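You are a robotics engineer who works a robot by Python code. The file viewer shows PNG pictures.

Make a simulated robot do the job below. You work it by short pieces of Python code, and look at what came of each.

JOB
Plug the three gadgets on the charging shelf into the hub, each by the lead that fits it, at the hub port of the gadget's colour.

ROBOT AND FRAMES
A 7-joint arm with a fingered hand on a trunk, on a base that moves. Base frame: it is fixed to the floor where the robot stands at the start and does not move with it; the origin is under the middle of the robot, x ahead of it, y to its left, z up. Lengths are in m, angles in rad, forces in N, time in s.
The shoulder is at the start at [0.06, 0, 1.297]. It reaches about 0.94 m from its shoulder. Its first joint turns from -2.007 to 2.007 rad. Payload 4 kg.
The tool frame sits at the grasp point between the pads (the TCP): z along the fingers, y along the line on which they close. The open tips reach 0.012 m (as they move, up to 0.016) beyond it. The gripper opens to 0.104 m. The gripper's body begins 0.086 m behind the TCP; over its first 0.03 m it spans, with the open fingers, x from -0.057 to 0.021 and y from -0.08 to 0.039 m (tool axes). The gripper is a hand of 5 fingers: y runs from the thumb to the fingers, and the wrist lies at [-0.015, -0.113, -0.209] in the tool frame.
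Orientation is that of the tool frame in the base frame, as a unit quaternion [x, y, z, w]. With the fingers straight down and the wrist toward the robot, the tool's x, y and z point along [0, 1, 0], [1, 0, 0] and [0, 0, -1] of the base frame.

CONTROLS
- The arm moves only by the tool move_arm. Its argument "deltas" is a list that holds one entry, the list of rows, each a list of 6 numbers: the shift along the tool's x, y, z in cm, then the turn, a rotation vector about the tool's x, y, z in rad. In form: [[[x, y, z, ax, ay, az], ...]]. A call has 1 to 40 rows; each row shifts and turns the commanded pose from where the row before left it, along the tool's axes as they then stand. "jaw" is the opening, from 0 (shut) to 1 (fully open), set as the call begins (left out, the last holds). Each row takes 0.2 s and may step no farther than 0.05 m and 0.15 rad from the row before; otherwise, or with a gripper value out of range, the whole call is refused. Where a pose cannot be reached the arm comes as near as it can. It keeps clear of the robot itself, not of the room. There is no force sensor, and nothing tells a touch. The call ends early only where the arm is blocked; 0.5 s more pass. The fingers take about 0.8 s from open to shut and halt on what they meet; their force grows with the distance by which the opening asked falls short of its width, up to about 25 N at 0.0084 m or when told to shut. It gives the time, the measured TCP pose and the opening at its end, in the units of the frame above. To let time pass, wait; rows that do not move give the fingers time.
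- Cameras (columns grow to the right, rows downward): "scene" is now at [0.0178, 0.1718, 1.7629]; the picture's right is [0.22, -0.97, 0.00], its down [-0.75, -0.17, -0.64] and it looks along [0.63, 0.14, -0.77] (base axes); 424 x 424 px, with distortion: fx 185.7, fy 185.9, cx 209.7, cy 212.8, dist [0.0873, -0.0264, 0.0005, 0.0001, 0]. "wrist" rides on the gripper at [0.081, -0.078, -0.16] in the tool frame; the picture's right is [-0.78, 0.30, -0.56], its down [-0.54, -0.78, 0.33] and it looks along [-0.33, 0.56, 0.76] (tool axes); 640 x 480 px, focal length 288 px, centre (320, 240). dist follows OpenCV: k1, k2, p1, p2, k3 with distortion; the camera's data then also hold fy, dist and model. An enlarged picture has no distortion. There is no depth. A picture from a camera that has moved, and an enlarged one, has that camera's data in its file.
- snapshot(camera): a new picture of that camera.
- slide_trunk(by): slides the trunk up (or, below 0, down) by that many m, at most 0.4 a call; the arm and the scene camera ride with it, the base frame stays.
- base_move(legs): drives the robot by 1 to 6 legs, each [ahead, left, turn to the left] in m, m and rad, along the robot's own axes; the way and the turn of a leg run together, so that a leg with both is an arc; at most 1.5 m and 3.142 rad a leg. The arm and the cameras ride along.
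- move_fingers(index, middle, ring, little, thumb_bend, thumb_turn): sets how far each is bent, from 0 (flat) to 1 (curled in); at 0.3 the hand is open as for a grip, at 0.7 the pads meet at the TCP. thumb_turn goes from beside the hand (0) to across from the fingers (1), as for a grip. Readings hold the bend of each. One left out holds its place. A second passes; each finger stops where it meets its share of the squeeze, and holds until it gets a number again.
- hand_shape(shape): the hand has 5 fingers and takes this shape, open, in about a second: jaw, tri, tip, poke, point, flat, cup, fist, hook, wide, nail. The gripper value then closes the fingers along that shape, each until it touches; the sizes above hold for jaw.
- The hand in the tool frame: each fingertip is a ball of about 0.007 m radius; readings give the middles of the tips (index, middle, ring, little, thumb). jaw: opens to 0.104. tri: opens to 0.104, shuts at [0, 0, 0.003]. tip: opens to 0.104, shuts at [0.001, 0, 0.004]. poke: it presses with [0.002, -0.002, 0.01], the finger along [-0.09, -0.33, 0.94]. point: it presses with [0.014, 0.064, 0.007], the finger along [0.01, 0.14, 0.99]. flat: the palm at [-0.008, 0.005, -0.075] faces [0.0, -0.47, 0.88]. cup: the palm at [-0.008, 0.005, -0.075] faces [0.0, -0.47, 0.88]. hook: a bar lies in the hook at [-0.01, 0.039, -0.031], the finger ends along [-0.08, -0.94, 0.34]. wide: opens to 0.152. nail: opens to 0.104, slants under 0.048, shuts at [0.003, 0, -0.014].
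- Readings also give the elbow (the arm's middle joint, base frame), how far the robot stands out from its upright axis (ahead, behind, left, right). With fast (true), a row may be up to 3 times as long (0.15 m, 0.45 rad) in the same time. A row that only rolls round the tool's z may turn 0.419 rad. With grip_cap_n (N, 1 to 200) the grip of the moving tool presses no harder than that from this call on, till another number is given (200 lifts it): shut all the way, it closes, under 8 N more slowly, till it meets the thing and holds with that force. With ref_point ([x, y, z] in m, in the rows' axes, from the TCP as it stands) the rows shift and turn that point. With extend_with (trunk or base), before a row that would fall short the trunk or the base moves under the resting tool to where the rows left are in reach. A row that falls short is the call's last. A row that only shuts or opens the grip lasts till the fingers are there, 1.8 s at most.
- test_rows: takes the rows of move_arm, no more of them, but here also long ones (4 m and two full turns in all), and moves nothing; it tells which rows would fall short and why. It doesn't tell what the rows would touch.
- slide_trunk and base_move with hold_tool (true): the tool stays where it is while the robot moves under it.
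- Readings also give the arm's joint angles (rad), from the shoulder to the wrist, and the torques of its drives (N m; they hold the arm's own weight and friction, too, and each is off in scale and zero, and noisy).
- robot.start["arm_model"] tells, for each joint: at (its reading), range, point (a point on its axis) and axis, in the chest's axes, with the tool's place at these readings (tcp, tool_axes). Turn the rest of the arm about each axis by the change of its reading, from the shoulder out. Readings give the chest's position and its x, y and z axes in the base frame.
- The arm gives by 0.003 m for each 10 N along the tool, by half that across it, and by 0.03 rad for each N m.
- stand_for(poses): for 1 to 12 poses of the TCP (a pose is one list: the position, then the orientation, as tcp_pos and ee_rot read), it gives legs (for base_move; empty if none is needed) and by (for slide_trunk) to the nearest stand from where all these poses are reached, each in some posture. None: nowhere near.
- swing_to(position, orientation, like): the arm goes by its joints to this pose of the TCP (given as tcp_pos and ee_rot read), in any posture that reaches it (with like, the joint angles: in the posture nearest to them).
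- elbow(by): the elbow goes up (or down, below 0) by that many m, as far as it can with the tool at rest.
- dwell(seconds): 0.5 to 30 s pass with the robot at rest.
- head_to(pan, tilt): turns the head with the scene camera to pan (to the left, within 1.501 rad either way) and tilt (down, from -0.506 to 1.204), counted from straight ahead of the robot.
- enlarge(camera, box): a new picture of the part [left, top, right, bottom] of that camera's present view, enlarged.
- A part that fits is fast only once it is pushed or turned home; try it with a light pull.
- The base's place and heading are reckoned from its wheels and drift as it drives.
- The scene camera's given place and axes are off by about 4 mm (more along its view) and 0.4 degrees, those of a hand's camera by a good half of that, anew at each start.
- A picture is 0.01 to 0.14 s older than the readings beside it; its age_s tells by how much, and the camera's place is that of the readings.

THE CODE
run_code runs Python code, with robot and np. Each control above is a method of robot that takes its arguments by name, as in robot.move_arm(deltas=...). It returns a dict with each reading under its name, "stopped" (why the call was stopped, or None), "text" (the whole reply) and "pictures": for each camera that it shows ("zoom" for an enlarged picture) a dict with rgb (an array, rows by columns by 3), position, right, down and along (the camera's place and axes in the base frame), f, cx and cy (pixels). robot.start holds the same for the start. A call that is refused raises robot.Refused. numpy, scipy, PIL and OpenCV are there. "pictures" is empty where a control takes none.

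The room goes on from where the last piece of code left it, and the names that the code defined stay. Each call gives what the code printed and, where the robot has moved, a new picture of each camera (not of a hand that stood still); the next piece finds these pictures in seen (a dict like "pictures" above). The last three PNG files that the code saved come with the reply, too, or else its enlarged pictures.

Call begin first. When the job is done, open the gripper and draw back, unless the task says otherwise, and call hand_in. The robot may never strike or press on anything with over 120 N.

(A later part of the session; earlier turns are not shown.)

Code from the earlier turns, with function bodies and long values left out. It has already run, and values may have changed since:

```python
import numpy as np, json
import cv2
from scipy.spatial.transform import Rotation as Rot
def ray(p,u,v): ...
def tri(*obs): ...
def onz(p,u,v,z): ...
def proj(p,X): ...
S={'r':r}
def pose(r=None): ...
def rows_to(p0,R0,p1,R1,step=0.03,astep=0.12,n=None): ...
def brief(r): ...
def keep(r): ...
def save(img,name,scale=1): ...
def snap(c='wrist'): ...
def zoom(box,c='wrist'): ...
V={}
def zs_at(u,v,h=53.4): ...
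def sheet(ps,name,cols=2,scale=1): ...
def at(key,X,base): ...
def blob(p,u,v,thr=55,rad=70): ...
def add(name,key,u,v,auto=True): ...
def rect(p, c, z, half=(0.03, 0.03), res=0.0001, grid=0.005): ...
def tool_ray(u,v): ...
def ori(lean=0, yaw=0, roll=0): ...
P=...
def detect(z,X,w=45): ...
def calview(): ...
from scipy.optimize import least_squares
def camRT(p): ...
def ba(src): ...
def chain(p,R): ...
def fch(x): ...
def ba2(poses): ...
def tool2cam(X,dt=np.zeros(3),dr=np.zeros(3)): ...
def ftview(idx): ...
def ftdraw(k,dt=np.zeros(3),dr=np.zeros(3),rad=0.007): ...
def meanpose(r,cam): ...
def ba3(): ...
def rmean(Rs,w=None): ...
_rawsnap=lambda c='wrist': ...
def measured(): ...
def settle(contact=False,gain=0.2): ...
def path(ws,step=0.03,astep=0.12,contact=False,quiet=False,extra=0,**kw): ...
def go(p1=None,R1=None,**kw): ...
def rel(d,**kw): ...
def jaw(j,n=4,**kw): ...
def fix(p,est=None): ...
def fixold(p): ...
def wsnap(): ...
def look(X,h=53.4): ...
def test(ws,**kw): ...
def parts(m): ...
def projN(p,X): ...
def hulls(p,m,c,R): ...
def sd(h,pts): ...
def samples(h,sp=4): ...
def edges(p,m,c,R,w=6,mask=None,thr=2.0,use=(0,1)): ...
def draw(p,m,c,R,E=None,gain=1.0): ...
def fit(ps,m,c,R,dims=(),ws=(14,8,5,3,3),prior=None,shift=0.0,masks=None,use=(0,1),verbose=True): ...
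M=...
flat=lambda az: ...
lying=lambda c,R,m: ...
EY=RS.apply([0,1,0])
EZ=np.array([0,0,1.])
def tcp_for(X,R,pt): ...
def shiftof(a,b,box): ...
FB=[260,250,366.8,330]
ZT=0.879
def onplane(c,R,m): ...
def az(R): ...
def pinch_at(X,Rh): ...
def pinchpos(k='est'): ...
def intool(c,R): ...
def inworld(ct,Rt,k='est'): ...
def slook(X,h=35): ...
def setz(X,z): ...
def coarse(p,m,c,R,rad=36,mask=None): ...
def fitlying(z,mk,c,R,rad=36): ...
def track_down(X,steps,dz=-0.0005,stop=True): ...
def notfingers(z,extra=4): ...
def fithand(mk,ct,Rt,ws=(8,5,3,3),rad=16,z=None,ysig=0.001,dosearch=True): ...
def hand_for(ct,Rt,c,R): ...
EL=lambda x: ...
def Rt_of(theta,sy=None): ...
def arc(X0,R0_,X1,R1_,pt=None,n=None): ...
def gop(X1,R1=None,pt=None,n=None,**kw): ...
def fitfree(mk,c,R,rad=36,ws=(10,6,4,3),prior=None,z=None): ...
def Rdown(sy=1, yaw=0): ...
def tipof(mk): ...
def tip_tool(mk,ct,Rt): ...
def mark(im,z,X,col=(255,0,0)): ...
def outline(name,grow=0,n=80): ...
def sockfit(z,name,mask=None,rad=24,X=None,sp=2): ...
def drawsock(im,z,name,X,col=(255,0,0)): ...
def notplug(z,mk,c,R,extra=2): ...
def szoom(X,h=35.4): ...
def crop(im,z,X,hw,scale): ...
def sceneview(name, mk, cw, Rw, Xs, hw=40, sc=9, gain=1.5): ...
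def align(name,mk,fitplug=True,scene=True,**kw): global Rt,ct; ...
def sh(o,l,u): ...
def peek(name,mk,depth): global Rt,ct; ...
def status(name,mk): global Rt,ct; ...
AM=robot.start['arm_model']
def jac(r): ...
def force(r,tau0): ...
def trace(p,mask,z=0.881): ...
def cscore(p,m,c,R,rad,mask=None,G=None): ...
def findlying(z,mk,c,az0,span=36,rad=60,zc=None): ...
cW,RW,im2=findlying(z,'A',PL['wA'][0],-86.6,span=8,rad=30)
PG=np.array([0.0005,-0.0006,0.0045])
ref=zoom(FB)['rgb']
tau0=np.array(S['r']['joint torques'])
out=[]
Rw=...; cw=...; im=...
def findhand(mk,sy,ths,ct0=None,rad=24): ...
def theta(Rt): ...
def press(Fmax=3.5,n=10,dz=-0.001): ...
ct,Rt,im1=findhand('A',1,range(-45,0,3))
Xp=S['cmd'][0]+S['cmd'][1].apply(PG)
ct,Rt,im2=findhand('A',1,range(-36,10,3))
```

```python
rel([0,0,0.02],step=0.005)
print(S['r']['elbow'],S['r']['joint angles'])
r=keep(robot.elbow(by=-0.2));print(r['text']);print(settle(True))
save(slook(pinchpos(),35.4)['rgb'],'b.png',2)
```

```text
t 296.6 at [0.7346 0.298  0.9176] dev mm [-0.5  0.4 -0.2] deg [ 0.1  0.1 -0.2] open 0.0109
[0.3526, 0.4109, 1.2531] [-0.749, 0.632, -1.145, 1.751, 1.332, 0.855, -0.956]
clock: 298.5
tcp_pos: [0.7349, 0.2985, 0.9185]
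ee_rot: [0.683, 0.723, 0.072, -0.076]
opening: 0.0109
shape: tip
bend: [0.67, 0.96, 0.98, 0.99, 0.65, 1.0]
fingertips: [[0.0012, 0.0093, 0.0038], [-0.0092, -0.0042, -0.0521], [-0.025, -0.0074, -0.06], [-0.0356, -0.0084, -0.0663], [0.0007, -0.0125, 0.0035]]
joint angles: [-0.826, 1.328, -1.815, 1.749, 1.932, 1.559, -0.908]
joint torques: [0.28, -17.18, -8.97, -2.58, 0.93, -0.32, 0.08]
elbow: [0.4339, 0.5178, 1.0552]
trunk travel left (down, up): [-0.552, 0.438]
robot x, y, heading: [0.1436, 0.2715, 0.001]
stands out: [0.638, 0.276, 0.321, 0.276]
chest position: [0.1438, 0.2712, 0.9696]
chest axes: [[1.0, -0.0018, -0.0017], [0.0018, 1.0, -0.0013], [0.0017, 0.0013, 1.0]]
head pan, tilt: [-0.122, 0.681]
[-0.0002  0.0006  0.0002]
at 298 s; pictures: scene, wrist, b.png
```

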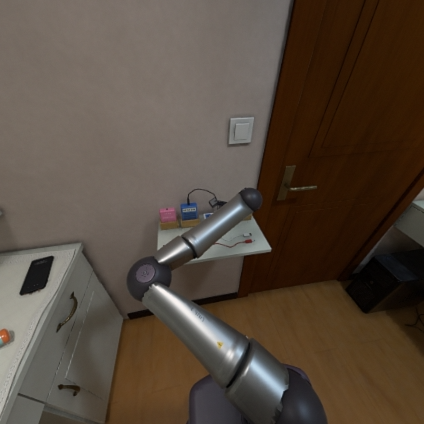

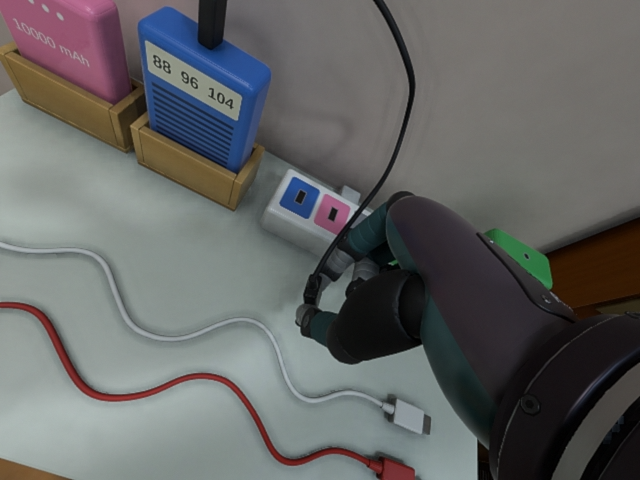

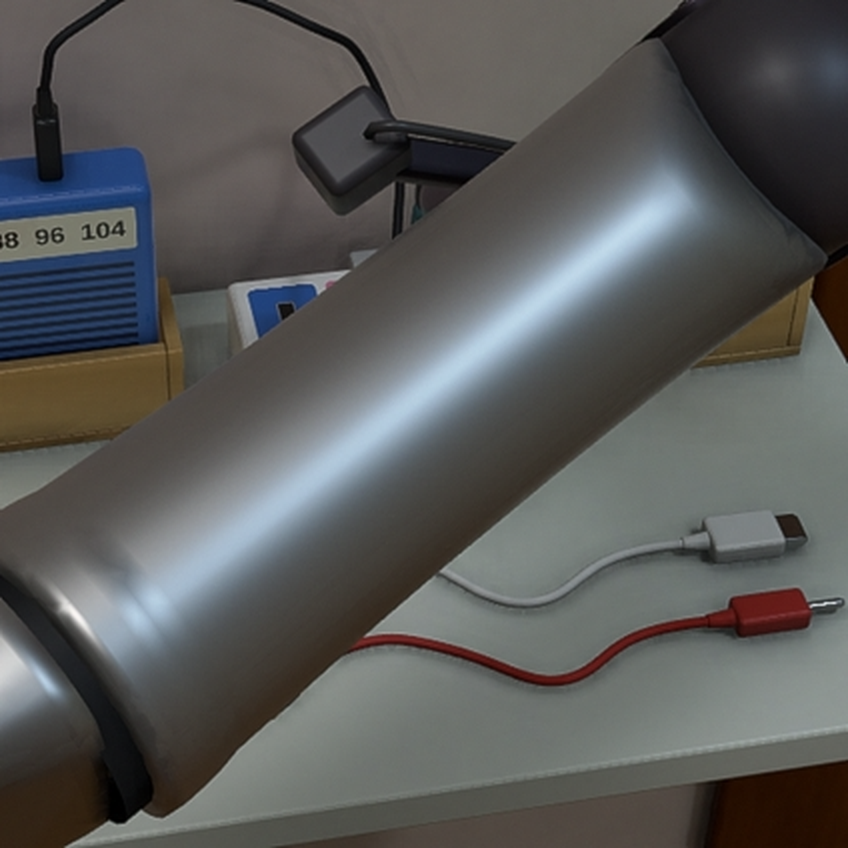

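```python
def fk(q):
    dq=np.array(q)-np.array(AM['at']);Rk=Rot.identity();tk=np.zeros(3);pt=[]
    for a,p,d in zip(np.array(AM['axis']),np.array(AM['point']),dq):
        A=Rk.apply(a);A/=np.linalg.norm(A);Pp=Rk.apply(p)+tk;pt.append(Pp);Rj=Rot.from_rotvec(A*d);Rk=Rj*Rk;tk=Rj.apply(tk-Pp)+Pp
    return Rk.apply(AM['tcp'])+tk,Rk*Rot.from_matrix(np.array(AM['tool_axes']).T),pt
def swivel(q):
    _,_,pt=fk(q);s,e,w=pt[1],pt[3],pt[5];n=(w-s)/np.linalg.norm(w-s);up=EZ-n*n[2];up/=np.linalg.norm(up);left=np.cross(up,n)
    return np.degrees(np.arctan2((e-s)@left,(e-s)@up))
def ik_sw(q0,sw):
    p0,Rr,_=fk(q0)
    def f(q):
        p,R,_=fk(q);return np.r_[(p-p0)*10,(R*Rr.inv()).as_rotvec(),np.radians(swivel(q)-sw)]
    return least_squares(f,q0).x
def set_swivel(sw,stepdeg=15):
    for k in range(12):
        q=np.array(S['r']['joint angles']);s0=swivel(q)
        if abs(sw-s0)<5: break
        q1=ik_sw(q,s0+np.clip(sw-s0,-stepdeg,stepdeg))
        if np.abs(q1-q).max()>0.9: print('large joint step',q1-q);break
        r=keep(robot.swing_to(position=[float(x) for x in S['cmd'][0]],orientation=[float(x) for x in S['cmd'][1].as_quat()],like=[float(x) for x in q1]))
        s1=swivel(r['joint angles']);print('swivel %.0f -> %.0f'%(s0,s1),r['joint angles'],r['stopped'])
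        if abs(s1-s0)<2: break
    print(settle())
gop([0.72,0.30,0.95],ori(35),quiet=True)
r=keep(robot.elbow(by=0.25));q=np.array(r['joint angles']);print(r['elbow'],q,swivel(q))
for sw in(10,-5,-20,-35,-50,-65):
    q=ik_sw(q,sw);print(sw,q,fk(q)[2][3]+r['chest position'])
```

```text
[0.3411, 0.288, 1.2933] [-0.124  0.412 -0.483  1.744  1.251  0.929 -0.894] 11.254617914695235
10 [-0.0862  0.4046 -0.4342  1.744   1.2328  0.9131 -0.8872] [0.3384 0.28   1.293 ]
-5 [ 0.4378  0.3823  0.2202  1.7441  0.9806  0.7339 -0.7652] [0.3195 0.2128 1.2959]
-20 [ 0.8609  0.4799  0.775   1.7441  0.633   0.5886 -0.5396] [0.3065 0.1455 1.2816]
-35 [ 1.0789  0.6438  1.1291  1.744   0.1605  0.5103 -0.1849] [0.3005 0.0829 1.251 ]
-50 [ 1.1729  0.8339  1.3678  1.7439 -0.3588  0.5306  0.2176] [0.3017 0.0292 1.2062]
-65 [ 1.2003  1.0329  1.5531  1.7437 -0.7832  0.6401  0.5228] [ 0.3102 -0.0119  1.1502]
at 302 s; pictures: scene, wrist
```

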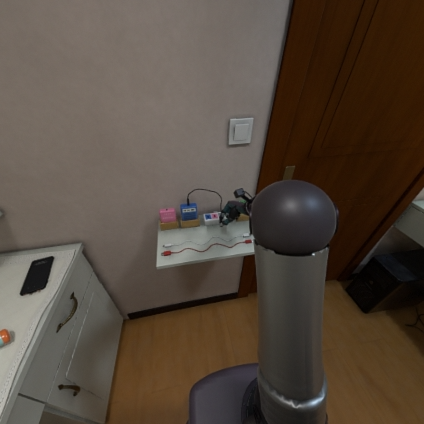

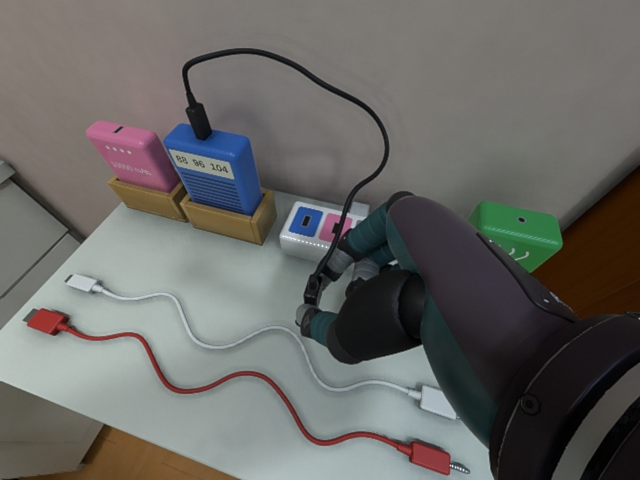

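```python
set_swivel(-30,10)
def sview(X,hw=45,sc=8,gain=1.4):
    zs=szoom(X);zs['position']=zs['position']+S.get('sshift',0)
    u,v=np.round(proj(zs,X)).astype(int)
    raw=cv2.resize(np.clip(zs['rgb'][v-hw:v+hw,u-hw:u+hw]*gain,0,255).astype(np.uint8),None,fx=sc,fy=sc,interpolation=cv2.INTER_CUBIC)
    zz=dict(zs);zz['f']=zs['f']*sc;zz['cx']=(zs['cx']-(u-hw)+.5)*sc-.5;zz['cy']=(zs['cy']-(v-hw)+.5)*sc-.5;zz['rgb']=raw
    return zz
zz=sview(pinchpos());cw,Rw=inworld(ct,Rt)
save(np.hstack([zz['rgb'],draw(zz,M['A'],cw,Rw)]),'a.png')
```

```text
swivel 11 -> 1 [0.232, 0.374, -0.033, 1.745, 1.087, 0.796, -0.824] None
swivel 1 -> -9 [0.557, 0.396, 0.372, 1.742, 0.906, 0.693, -0.719] None
swivel -9 -> -18 [0.824, 0.464, 0.723, 1.74, 0.674, 0.604, -0.571] None
swivel -18 -> -28 [0.998, 0.565, 0.983, 1.742, 0.401, 0.538, -0.374] None
[-0.0001 -0.0016 -0.    ]
at 308 s; pictures: scene, wrist, a.png
```

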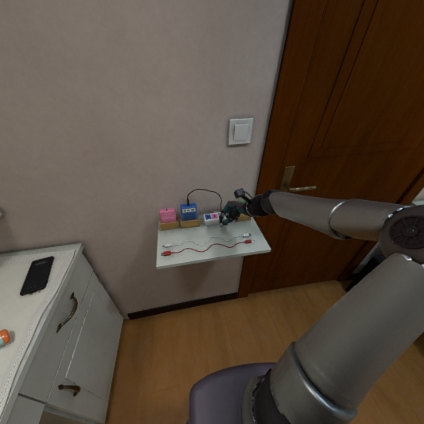

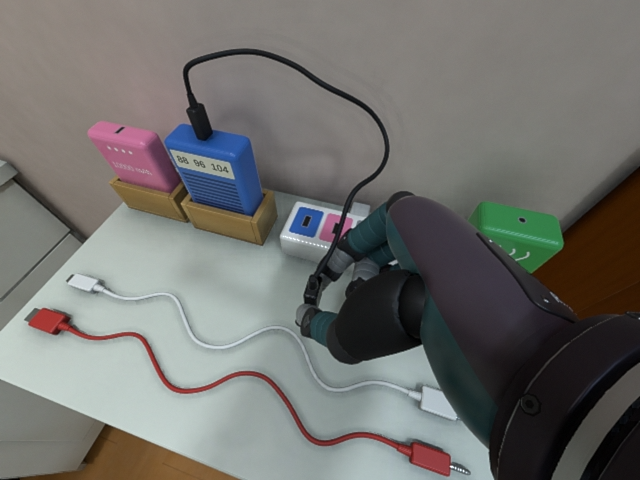

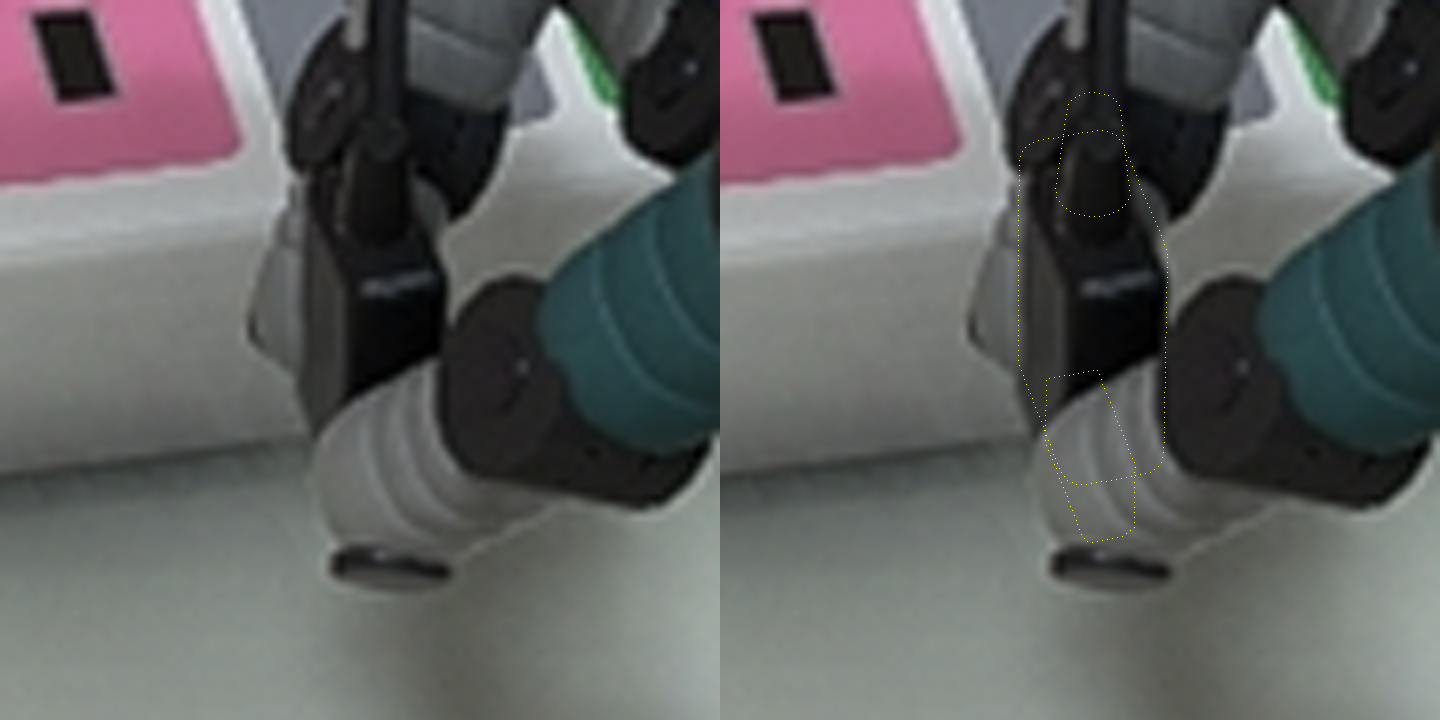

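```python
ct=np.array([0.0032,-0.001,0.0]);Rt=Rt_of(-37,1)
gop([0.72,0.24,0.93],ori(0),quiet=True)
z=look(cW);cW,RW,imw=findlying(z,'A',cW,-86.6,span=8,rad=30)
yaw=az(RW)+86.6
tgt=setz(cW,ZT+0.0135)
gop(tgt+[0,0.003,0.012],ori(-51,yaw),pt=ct,extra=1)
gop(tgt+[0,0,0.0005],ori(-51,yaw),pt=ct,n=5,extra=1,contact=True)
z=look(tgt);im=draw(z,M['A'],*inworld(ct,Rt),gain=1.5)
sheet([imw,im],'a.png');zz=sview(pinchpos());save(zz['rgb'],'b.png');print(S['r']['elbow'])
```

```text
fit c [0.7025 0.1907 0.8825] axis [ 0.0546 -0.9985 -0.0075] wdir [0.9985 0.0546 0.0035] {} rms 0.35 n 119
az -86.9
t 312.7 at [0.7054 0.1921 0.9072] dev mm [1.8 0.3 0.2] deg [ 0.  -0.1  0. ] open 0.0109
t 314.2 at [0.7039 0.1893 0.8957] dev mm [0.3 0.5 0.2] deg [-0.1  0.   0.1] open 0.0109
[0.342, 0.2998, 1.2907]
at 314 s; pictures: scene, wrist, a.png, b.png
```

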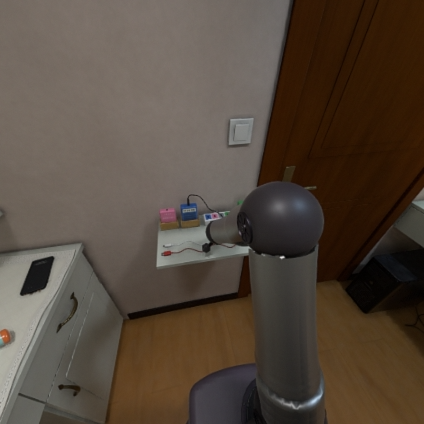

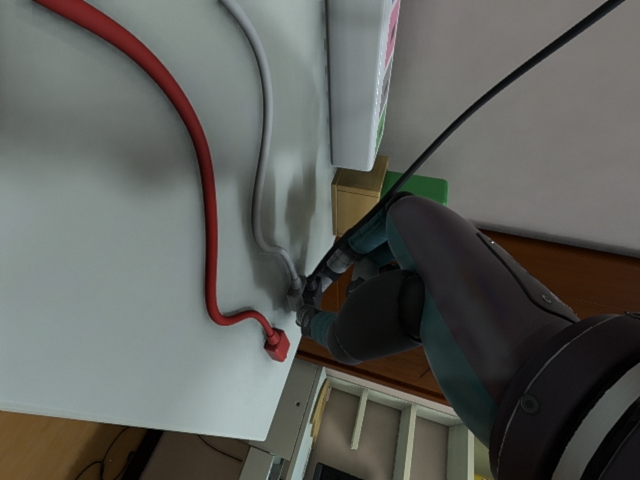

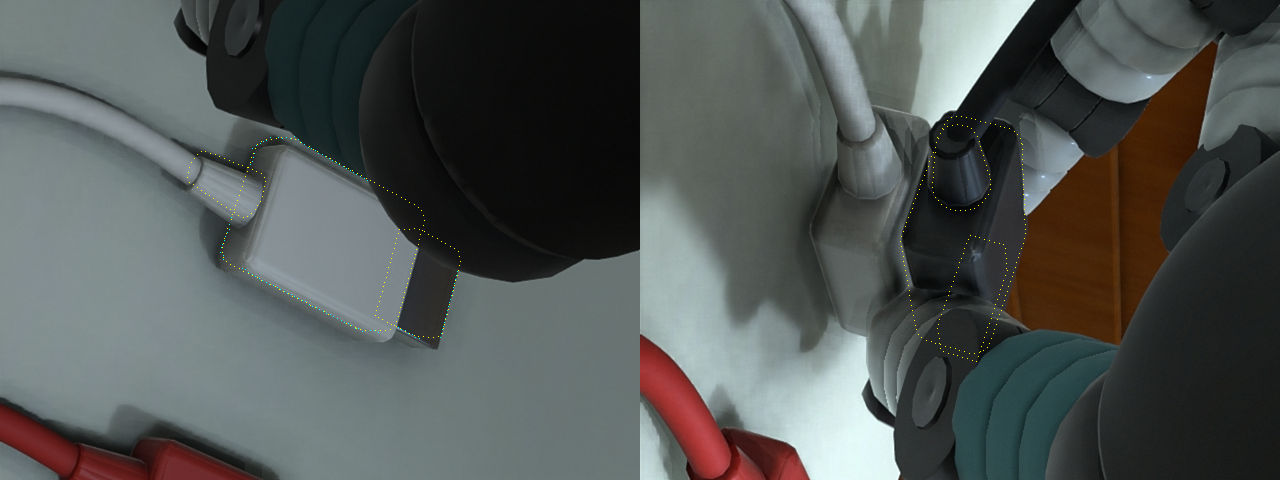

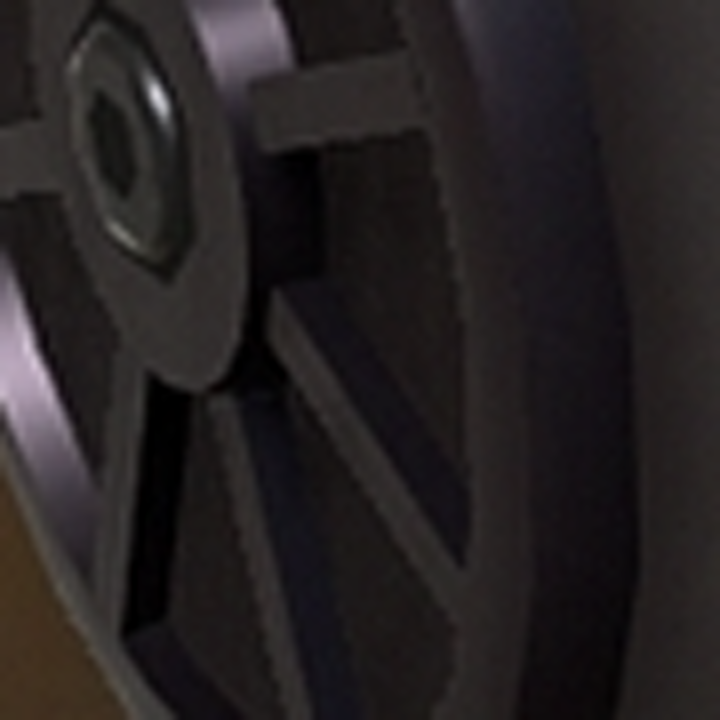

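```python
rel([-0.001,0,-0.001],extra=1,contact=True)
za=look(tgt)
r=jaw(0.2,6);print(r['opening'],r['fingertips'][0],r['fingertips'][4])
zb=look(tgt)
sheet([np.clip(z['rgb']*1.5,0,255).astype(np.uint8) for z in(za,zb)],'a.png')
```

```text
t 314.8 at [0.7042 0.1897 0.8953] dev mm [1.6 0.9 0.8] deg [-0.1  0.   0.1] open 0.0109
0.0216 [0.0003, 0.0169, 0.0039] [-0.0003, -0.0184, 0.0019]
at 317 s; pictures: scene, wrist, a.png
```

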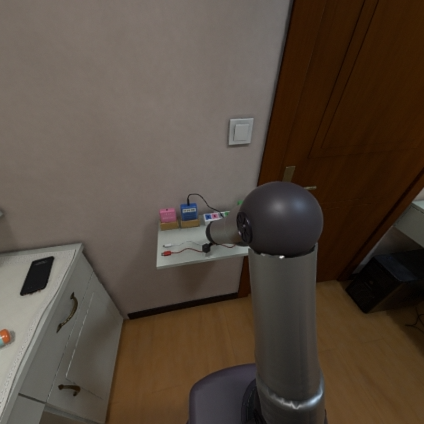

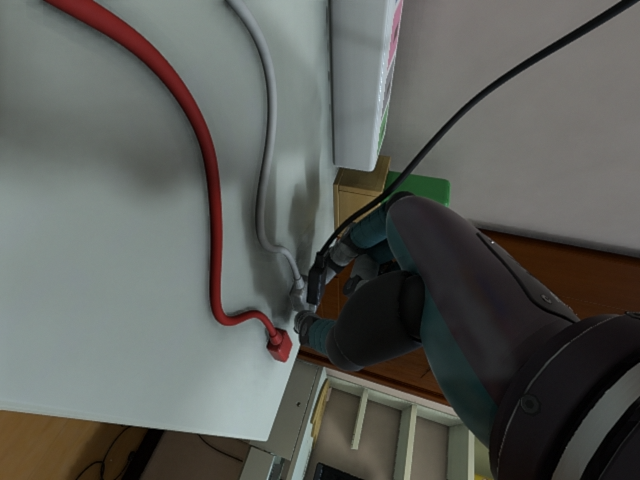

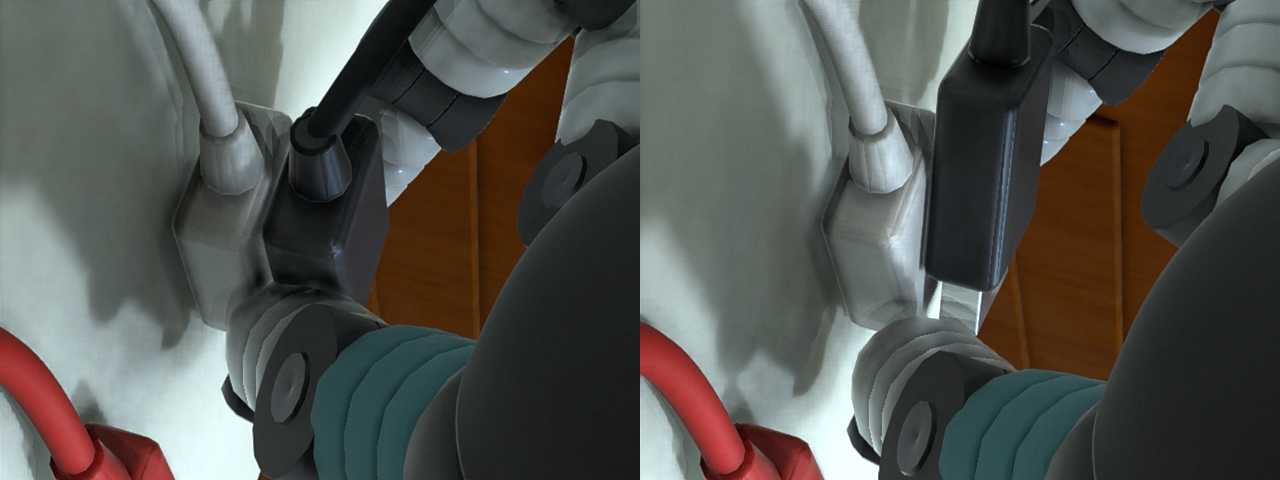

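```python
jaw(0.3,5)
rel([0.0,-0.004,0.03],step=0.005,quiet=True)
gop([0.705,0.185,0.935],ori(0,-20))
V['H']=wsnap();V['H1']=look(tgt+[0.008,0.012,0]);save(V['H1']['rgb'],'a.png')
```

```text
t 323.0 at [0.7061 0.1841 0.9379] dev mm [ 1.3  0.1 -0.4] deg [-0. -0.  0.] open 0.028
at 323 s; pictures: scene, wrist, a.png
```

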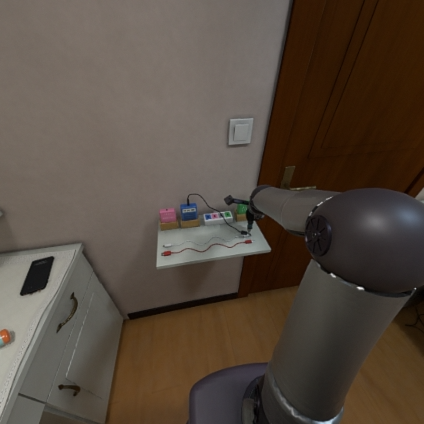

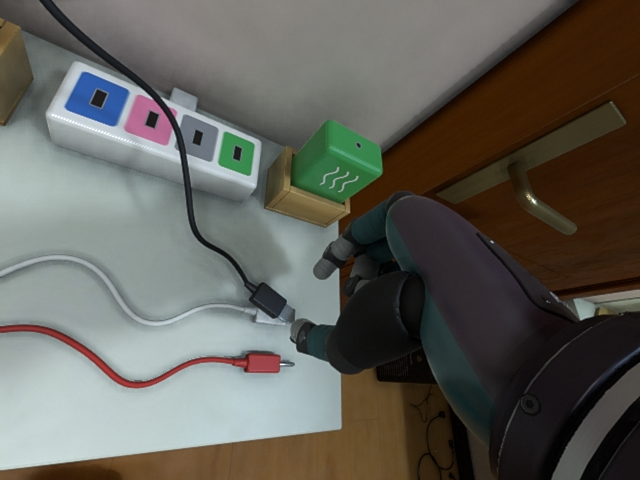

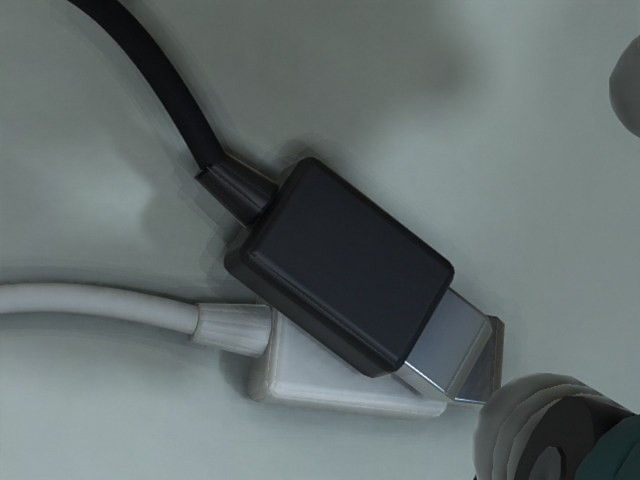

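```python
z=V['H1'];c0=onz(z,338,268,ZT+0.0135)
c,R,im1=findlying(z,'A',c0,-122,span=12,rad=21,zc=ZT+0.0135)
a=R.apply([1,0,0]);Rh=ori(0,az(R)+86.6)
jaw(0.24,4)
gop(setz(c-a*0.005,0.915),Rh,extra=1,quiet=True)
gop(setz(c-a*0.005,0.903),Rh,n=3,extra=1)
z=look(c);c,R,im2=findlying(z,'A',c,az(R),span=4,rad=21,zc=ZT+0.0135);a=R.apply([1,0,0])
gop(setz(c-a*0.005,0.8978),Rh,n=3,extra=1,contact=True)
z=look(c);c,R,im3=findlying(z,'A',c,az(R),span=4,rad=21,zc=ZT+0.0135);ct,Rt=intool(c,R);print(ct)
sheet([im1,im2,im3],'a.png')
```

```text
fit c [0.7078 0.199  0.8917] axis [-0.4246 -0.9054  0.0017] wdir [ 0.9054 -0.4246 -0.0009] {} rms 0.24 n 184
az -115.1
t 326.0 at [0.7092 0.203  0.9073] dev mm [-0.3  0.4  1. ] deg [0.1 0.1 0.1] open 0.0242
fit c [0.7085 0.1988 0.8915] axis [-0.4158 -0.9095 -0.0039] wdir [ 0.9095 -0.4158  0.0017] {} rms 0.32 n 174
az -114.6
t 327.0 at [0.7106 0.2033 0.9009] dev mm [ 0.5  0.9 -0.2] deg [0.1 0.1 0.1] open 0.0242
fit c [0.709  0.1995 0.8911] axis [-0.4116 -0.9113 -0.0068] wdir [ 0.9113 -0.4116  0.0001] {} rms 0.33 n 189
az -114.3
[-0.0041  0.0002  0.0098]
at 327 s; pictures: scene, wrist, a.png
```

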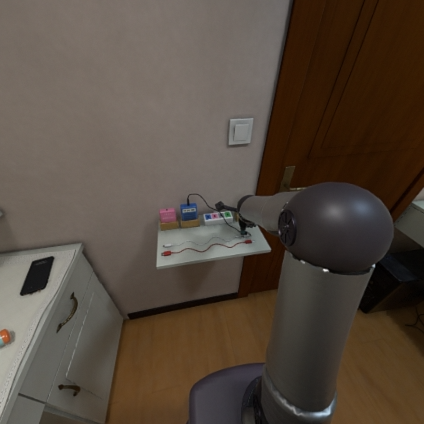

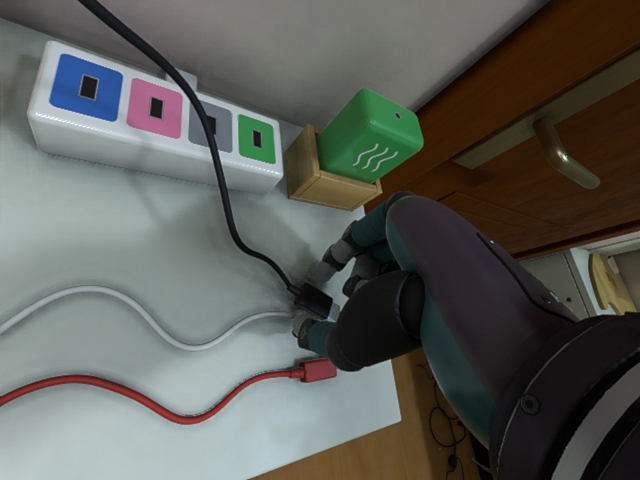

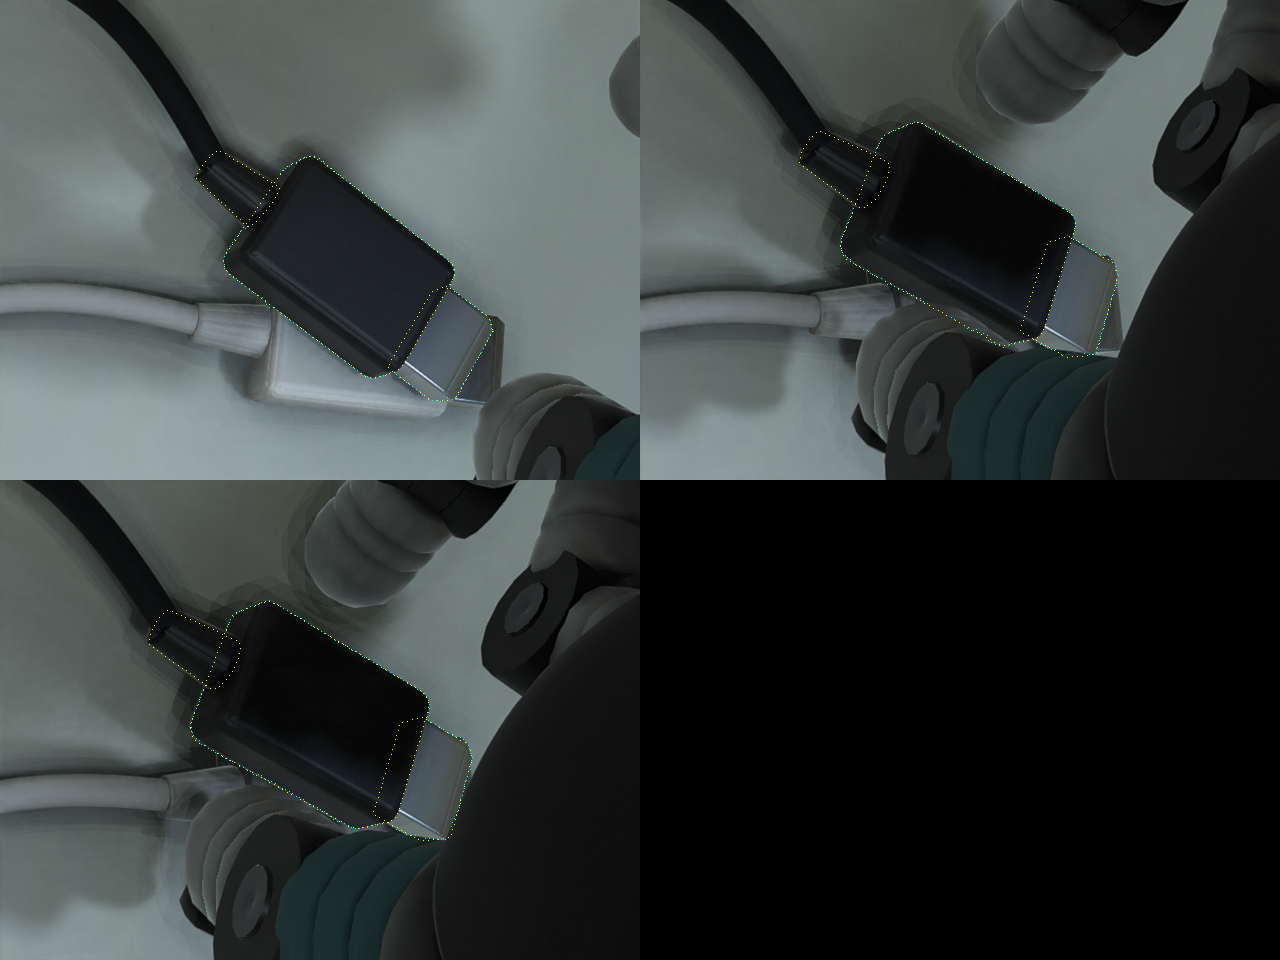

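```python
rel([0,0,-0.001],extra=1,contact=True,quiet=True)
ct=ct+[0,0,-0.001]
r=jaw(0.0,6,grip_cap_n=4);print(r['opening'],r['fingertips'][0],r['fingertips'][4])
rel([0,0,0.006],step=0.003,quiet=True)
ct,Rt,im1=fithand('A',ct,Rt,ws=(10,6,4,3),rad=24)
cW=np.array([0.7012,0.1912,0.8835]);yaw=0.2
Rh=ori(0,yaw)
tgt=setz(cW,ZT+0.0135)-EY*0.002
gop(tgt+[0,0,0.005],Rh,pt=ct,n=6,quiet=True)
gop(tgt+[0,0,-0.0005],Rh,pt=ct,n=3,extra=1,contact=True)
ct,Rt,im2=fithand('A',ct,Rt,ws=(10,6,4,3),rad=24)
r=jaw(0.0,4,grip_cap_n=1)
for k in range(4):
    zb=pinchpos('meas')[2]-0.002
    if zb<ZT+0.0142: break
    r=rel([0,0,-0.002],step=0.001,extra=1,contact=True)
    ct,Rt,im3=fithand('A',ct,Rt,ws=(10,6,4,3),rad=24)
print(r['fingertips'][0],r['fingertips'][4])
sheet([im1,im2,im3],'a.png')
```

```text
0.0104 [0.001, 0.014, 0.005] [-0.0008, -0.0148, 0.0028]
in tool mm [-4.6  0.6  9.4] theta -89.9 yskew -0.6 roll 1.7
t 334.6 at [0.6986 0.1939 0.9019] dev mm [-1.8  0.1  0.5] deg [-0.   0.3  0. ] open 0.0104
in tool mm [-4.4  0.5  9.4] theta -89.7 yskew -1.4 roll 2.4
t 337.0 at [0.6989 0.194  0.8999] dev mm [-1.5  0.2  0.5] deg [-0.   0.3  0. ] open 0.0109
in tool mm [-4.4  0.1  8.4] theta -90.6 yskew -2.6 roll -0.9
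t 337.8 at [0.6995 0.1942 0.8977] dev mm [-0.9  0.4  0.2] deg [-0.   0.3  0. ] open 0.0108
in tool mm [-4.4 -0.1  6.7] theta -91.1 yskew -2.7 roll 0.3
[-0.0001, 0.0132, 0.0039] [0.0005, -0.015, 0.0046]
at 338 s; pictures: scene, wrist, a.png
```

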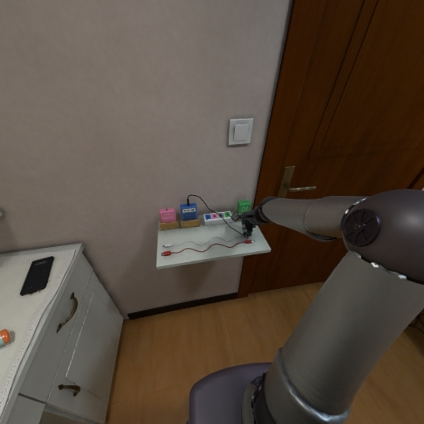

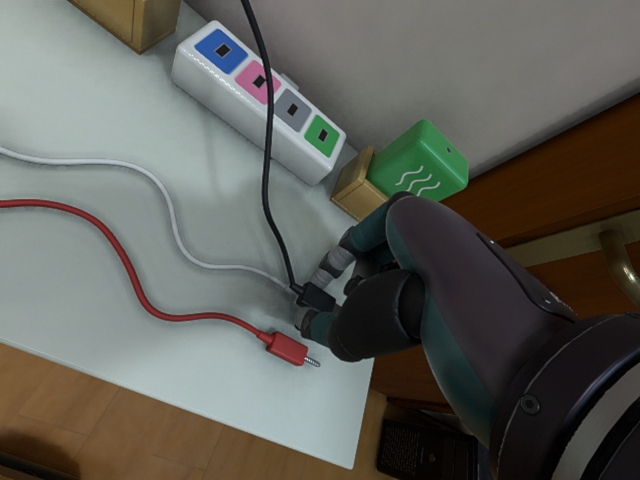

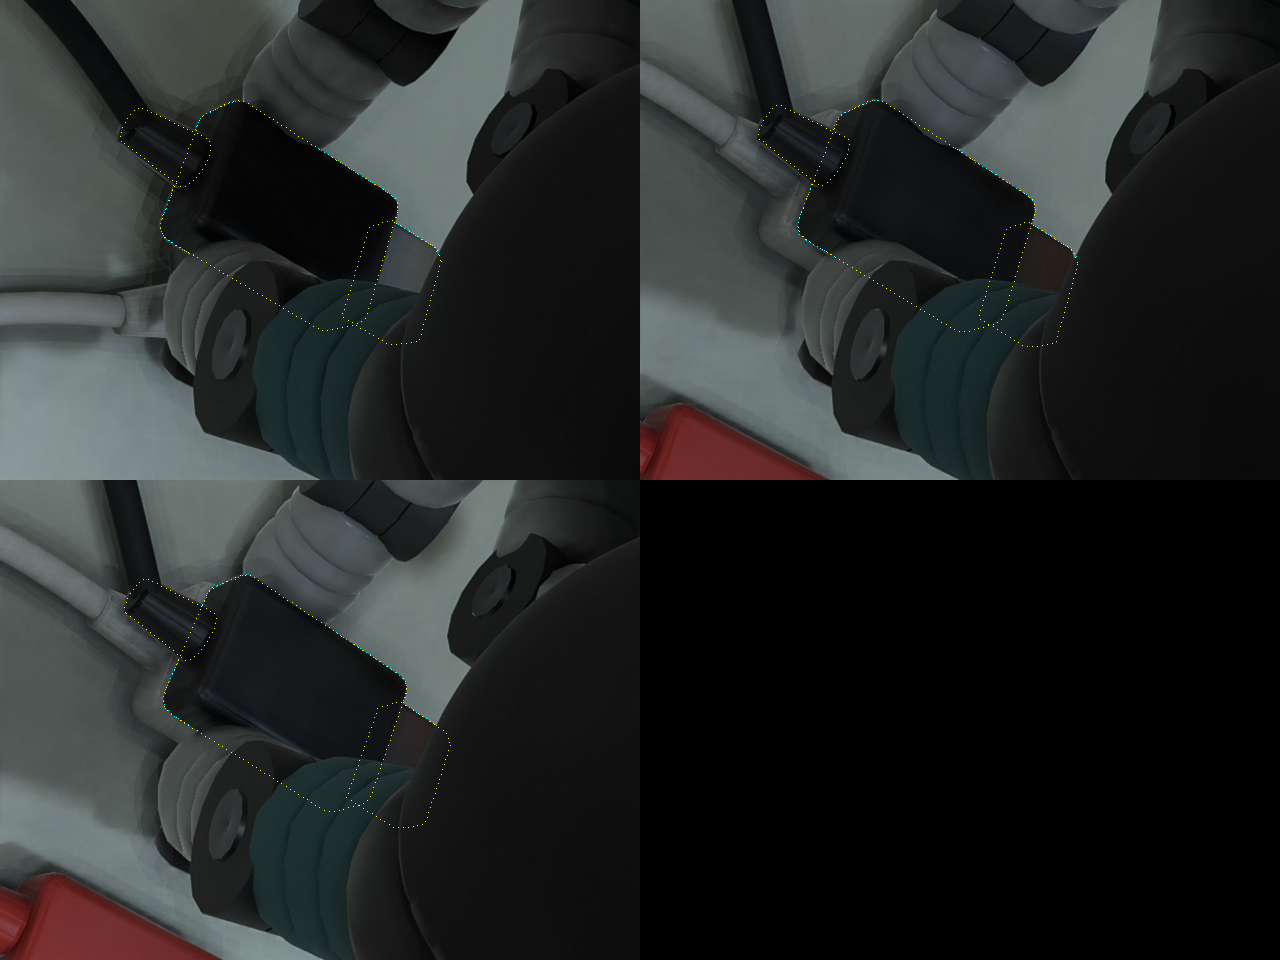

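```python
PG=np.array([0.0002,-0.0006,0.005])
Xp=S['cmd'][0]+S['cmd'][1].apply(PG)+[0,0,-0.0003];print(Xp)
cw,Rw=inworld(ct,Rt);out=[]
for L in(-27,-53):
    gop(Xp,ori(L,yaw),pt=PG,n=9,extra=1,contact=True)
    ct,Rt=intool(cw,Rw);ct,Rt,im=fithand('A',ct,Rt,ws=(10,6,4,3),rad=20);out.append(im);cw,Rw=inworld(ct,Rt)
jaw(0.0,4,grip_cap_n=5)
gop(Xp+[0.003,0.008,0.02],pt=PG,n=4,quiet=True)
r=jaw(0.0,4,grip_cap_n=25);print(r['opening'],r['fingertips'][0],r['fingertips'][4])
z=look(inworld(ct,Rt)[0]);out.append(draw(z,M['A'],*inworld(ct,Rt),gain=1.4))
sheet(out,'a.png')
```

```text
[0.6998 0.194  0.8921]
t 340.5 at [0.6997 0.1967 0.8968] dev mm [-0.6  0.6  0.1] deg [-0.1  0.1 -0.1] open 0.0108
in tool mm [-4.5 -0.   6.6] theta -63.9 yskew -1.1 roll 0.5
t 342.9 at [0.6995 0.1989 0.8954] dev mm [-0.6  1.   0.1] deg [-0.1 -0.1 -0.2] open 0.0108
in tool mm [-4.1 -0.6  7. ] theta -40.5 yskew -1.5 roll 0.3
0.007 [0.001, 0.0123, 0.0054] [-0.0008, -0.0137, 0.0026]
at 347 s; pictures: scene, wrist, a.png
```

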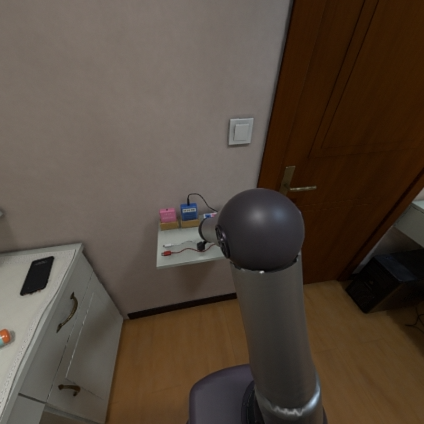

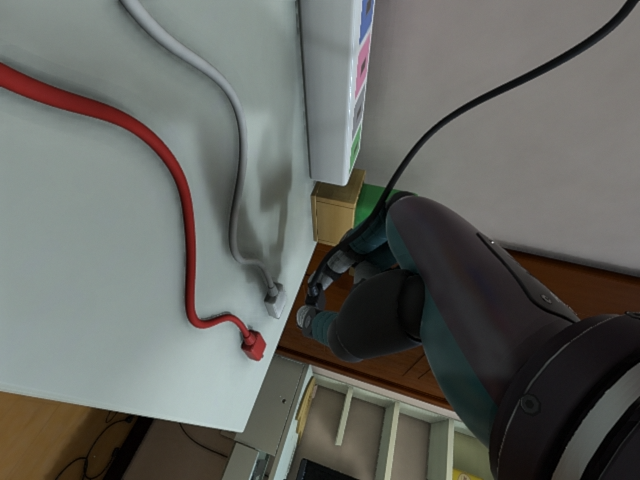

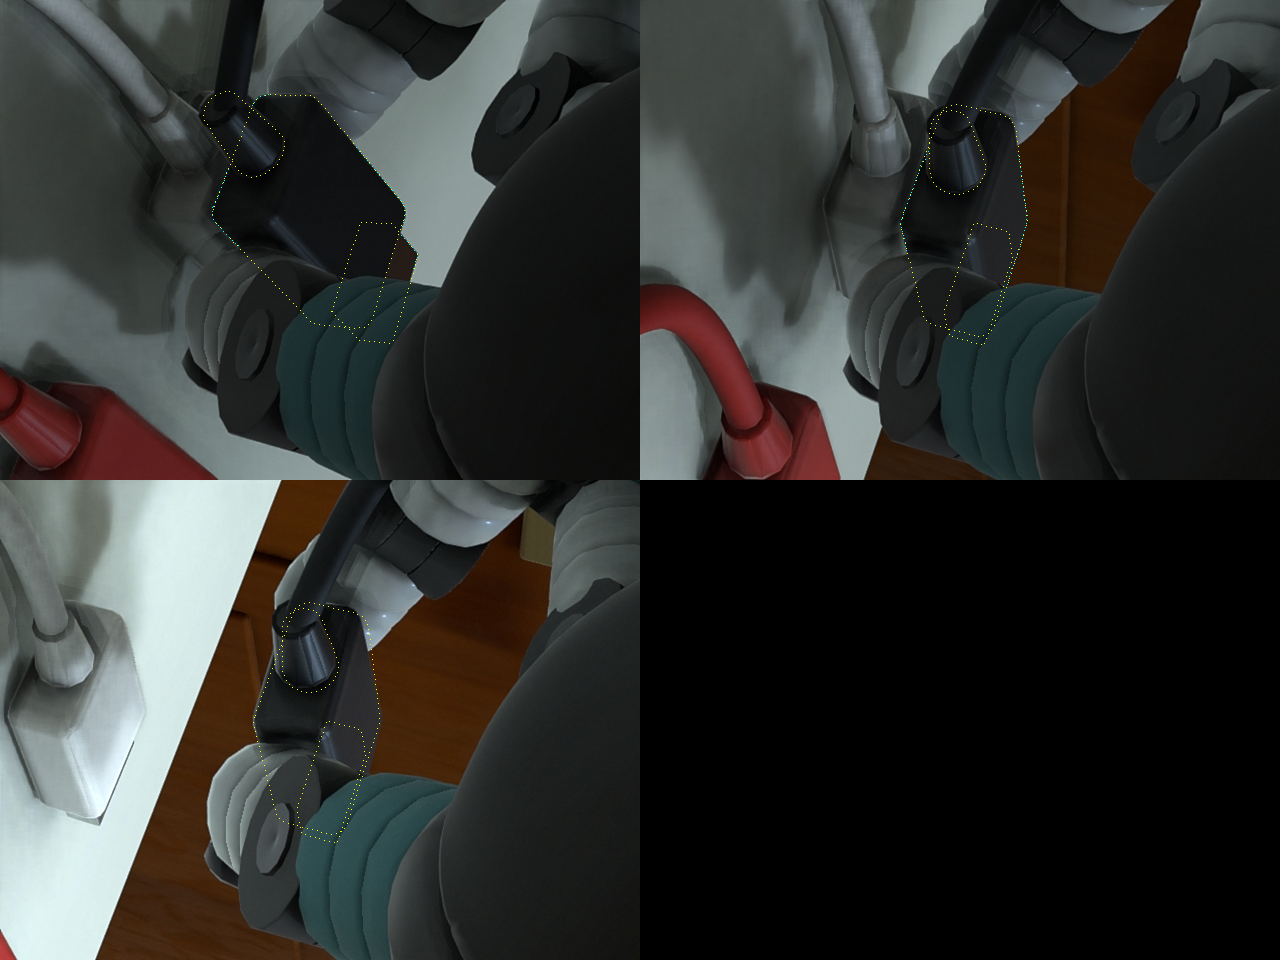

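```python
gop([0.725,0.26,0.95],ori(0),quiet=True)
ct,Rt,im1=fithand('A',ct,Rt,ws=(10,6,4,3),rad=20)
Rh=Rdown(-1)*Rt.inv();print(np.degrees((ori(0).inv()*Rh).as_rotvec()))
gop([0.745,0.32,0.965],Rh,quiet=True)
print('swivel',swivel(S['r']['joint angles']))
if swivel(S['r']['joint angles'])>-15: set_swivel(-30,10)
gop(P['h_blue']+[0,0,0.022],Rh,pt=tip_tool('A',ct,Rt),quiet=True)
gop(P['h_blue']+[0,0,0.012],Rh,pt=tip_tool('A',ct,Rt),n=3,extra=1)
d=align('h_blue','A')
```

```text
in tool mm [-4.6 -0.2  8. ] theta -43.8 yskew -1.7 roll 4.1
[-3.2099 43.6708  3.2423]
swivel -18.53392204936545
t 355.2 at [0.8075 0.3387 0.954 ] dev mm [ 0.5 -0.1 -0.5] deg [-0.1  0.1  0. ] open 0.007
in tool mm [-4.8 -0.1  8.5] theta -44.2 yskew -1.8 roll 4.4
tip-socket mm (out,left,up) [ 1.87  3.01 13.48] tilt deg [-0.2 -0.5] yaw 0.3 sock-map [-1.4 -3.2 -2.2] score -1.00
at 355 s; pictures: scene, wrist, a.png, b.png
```

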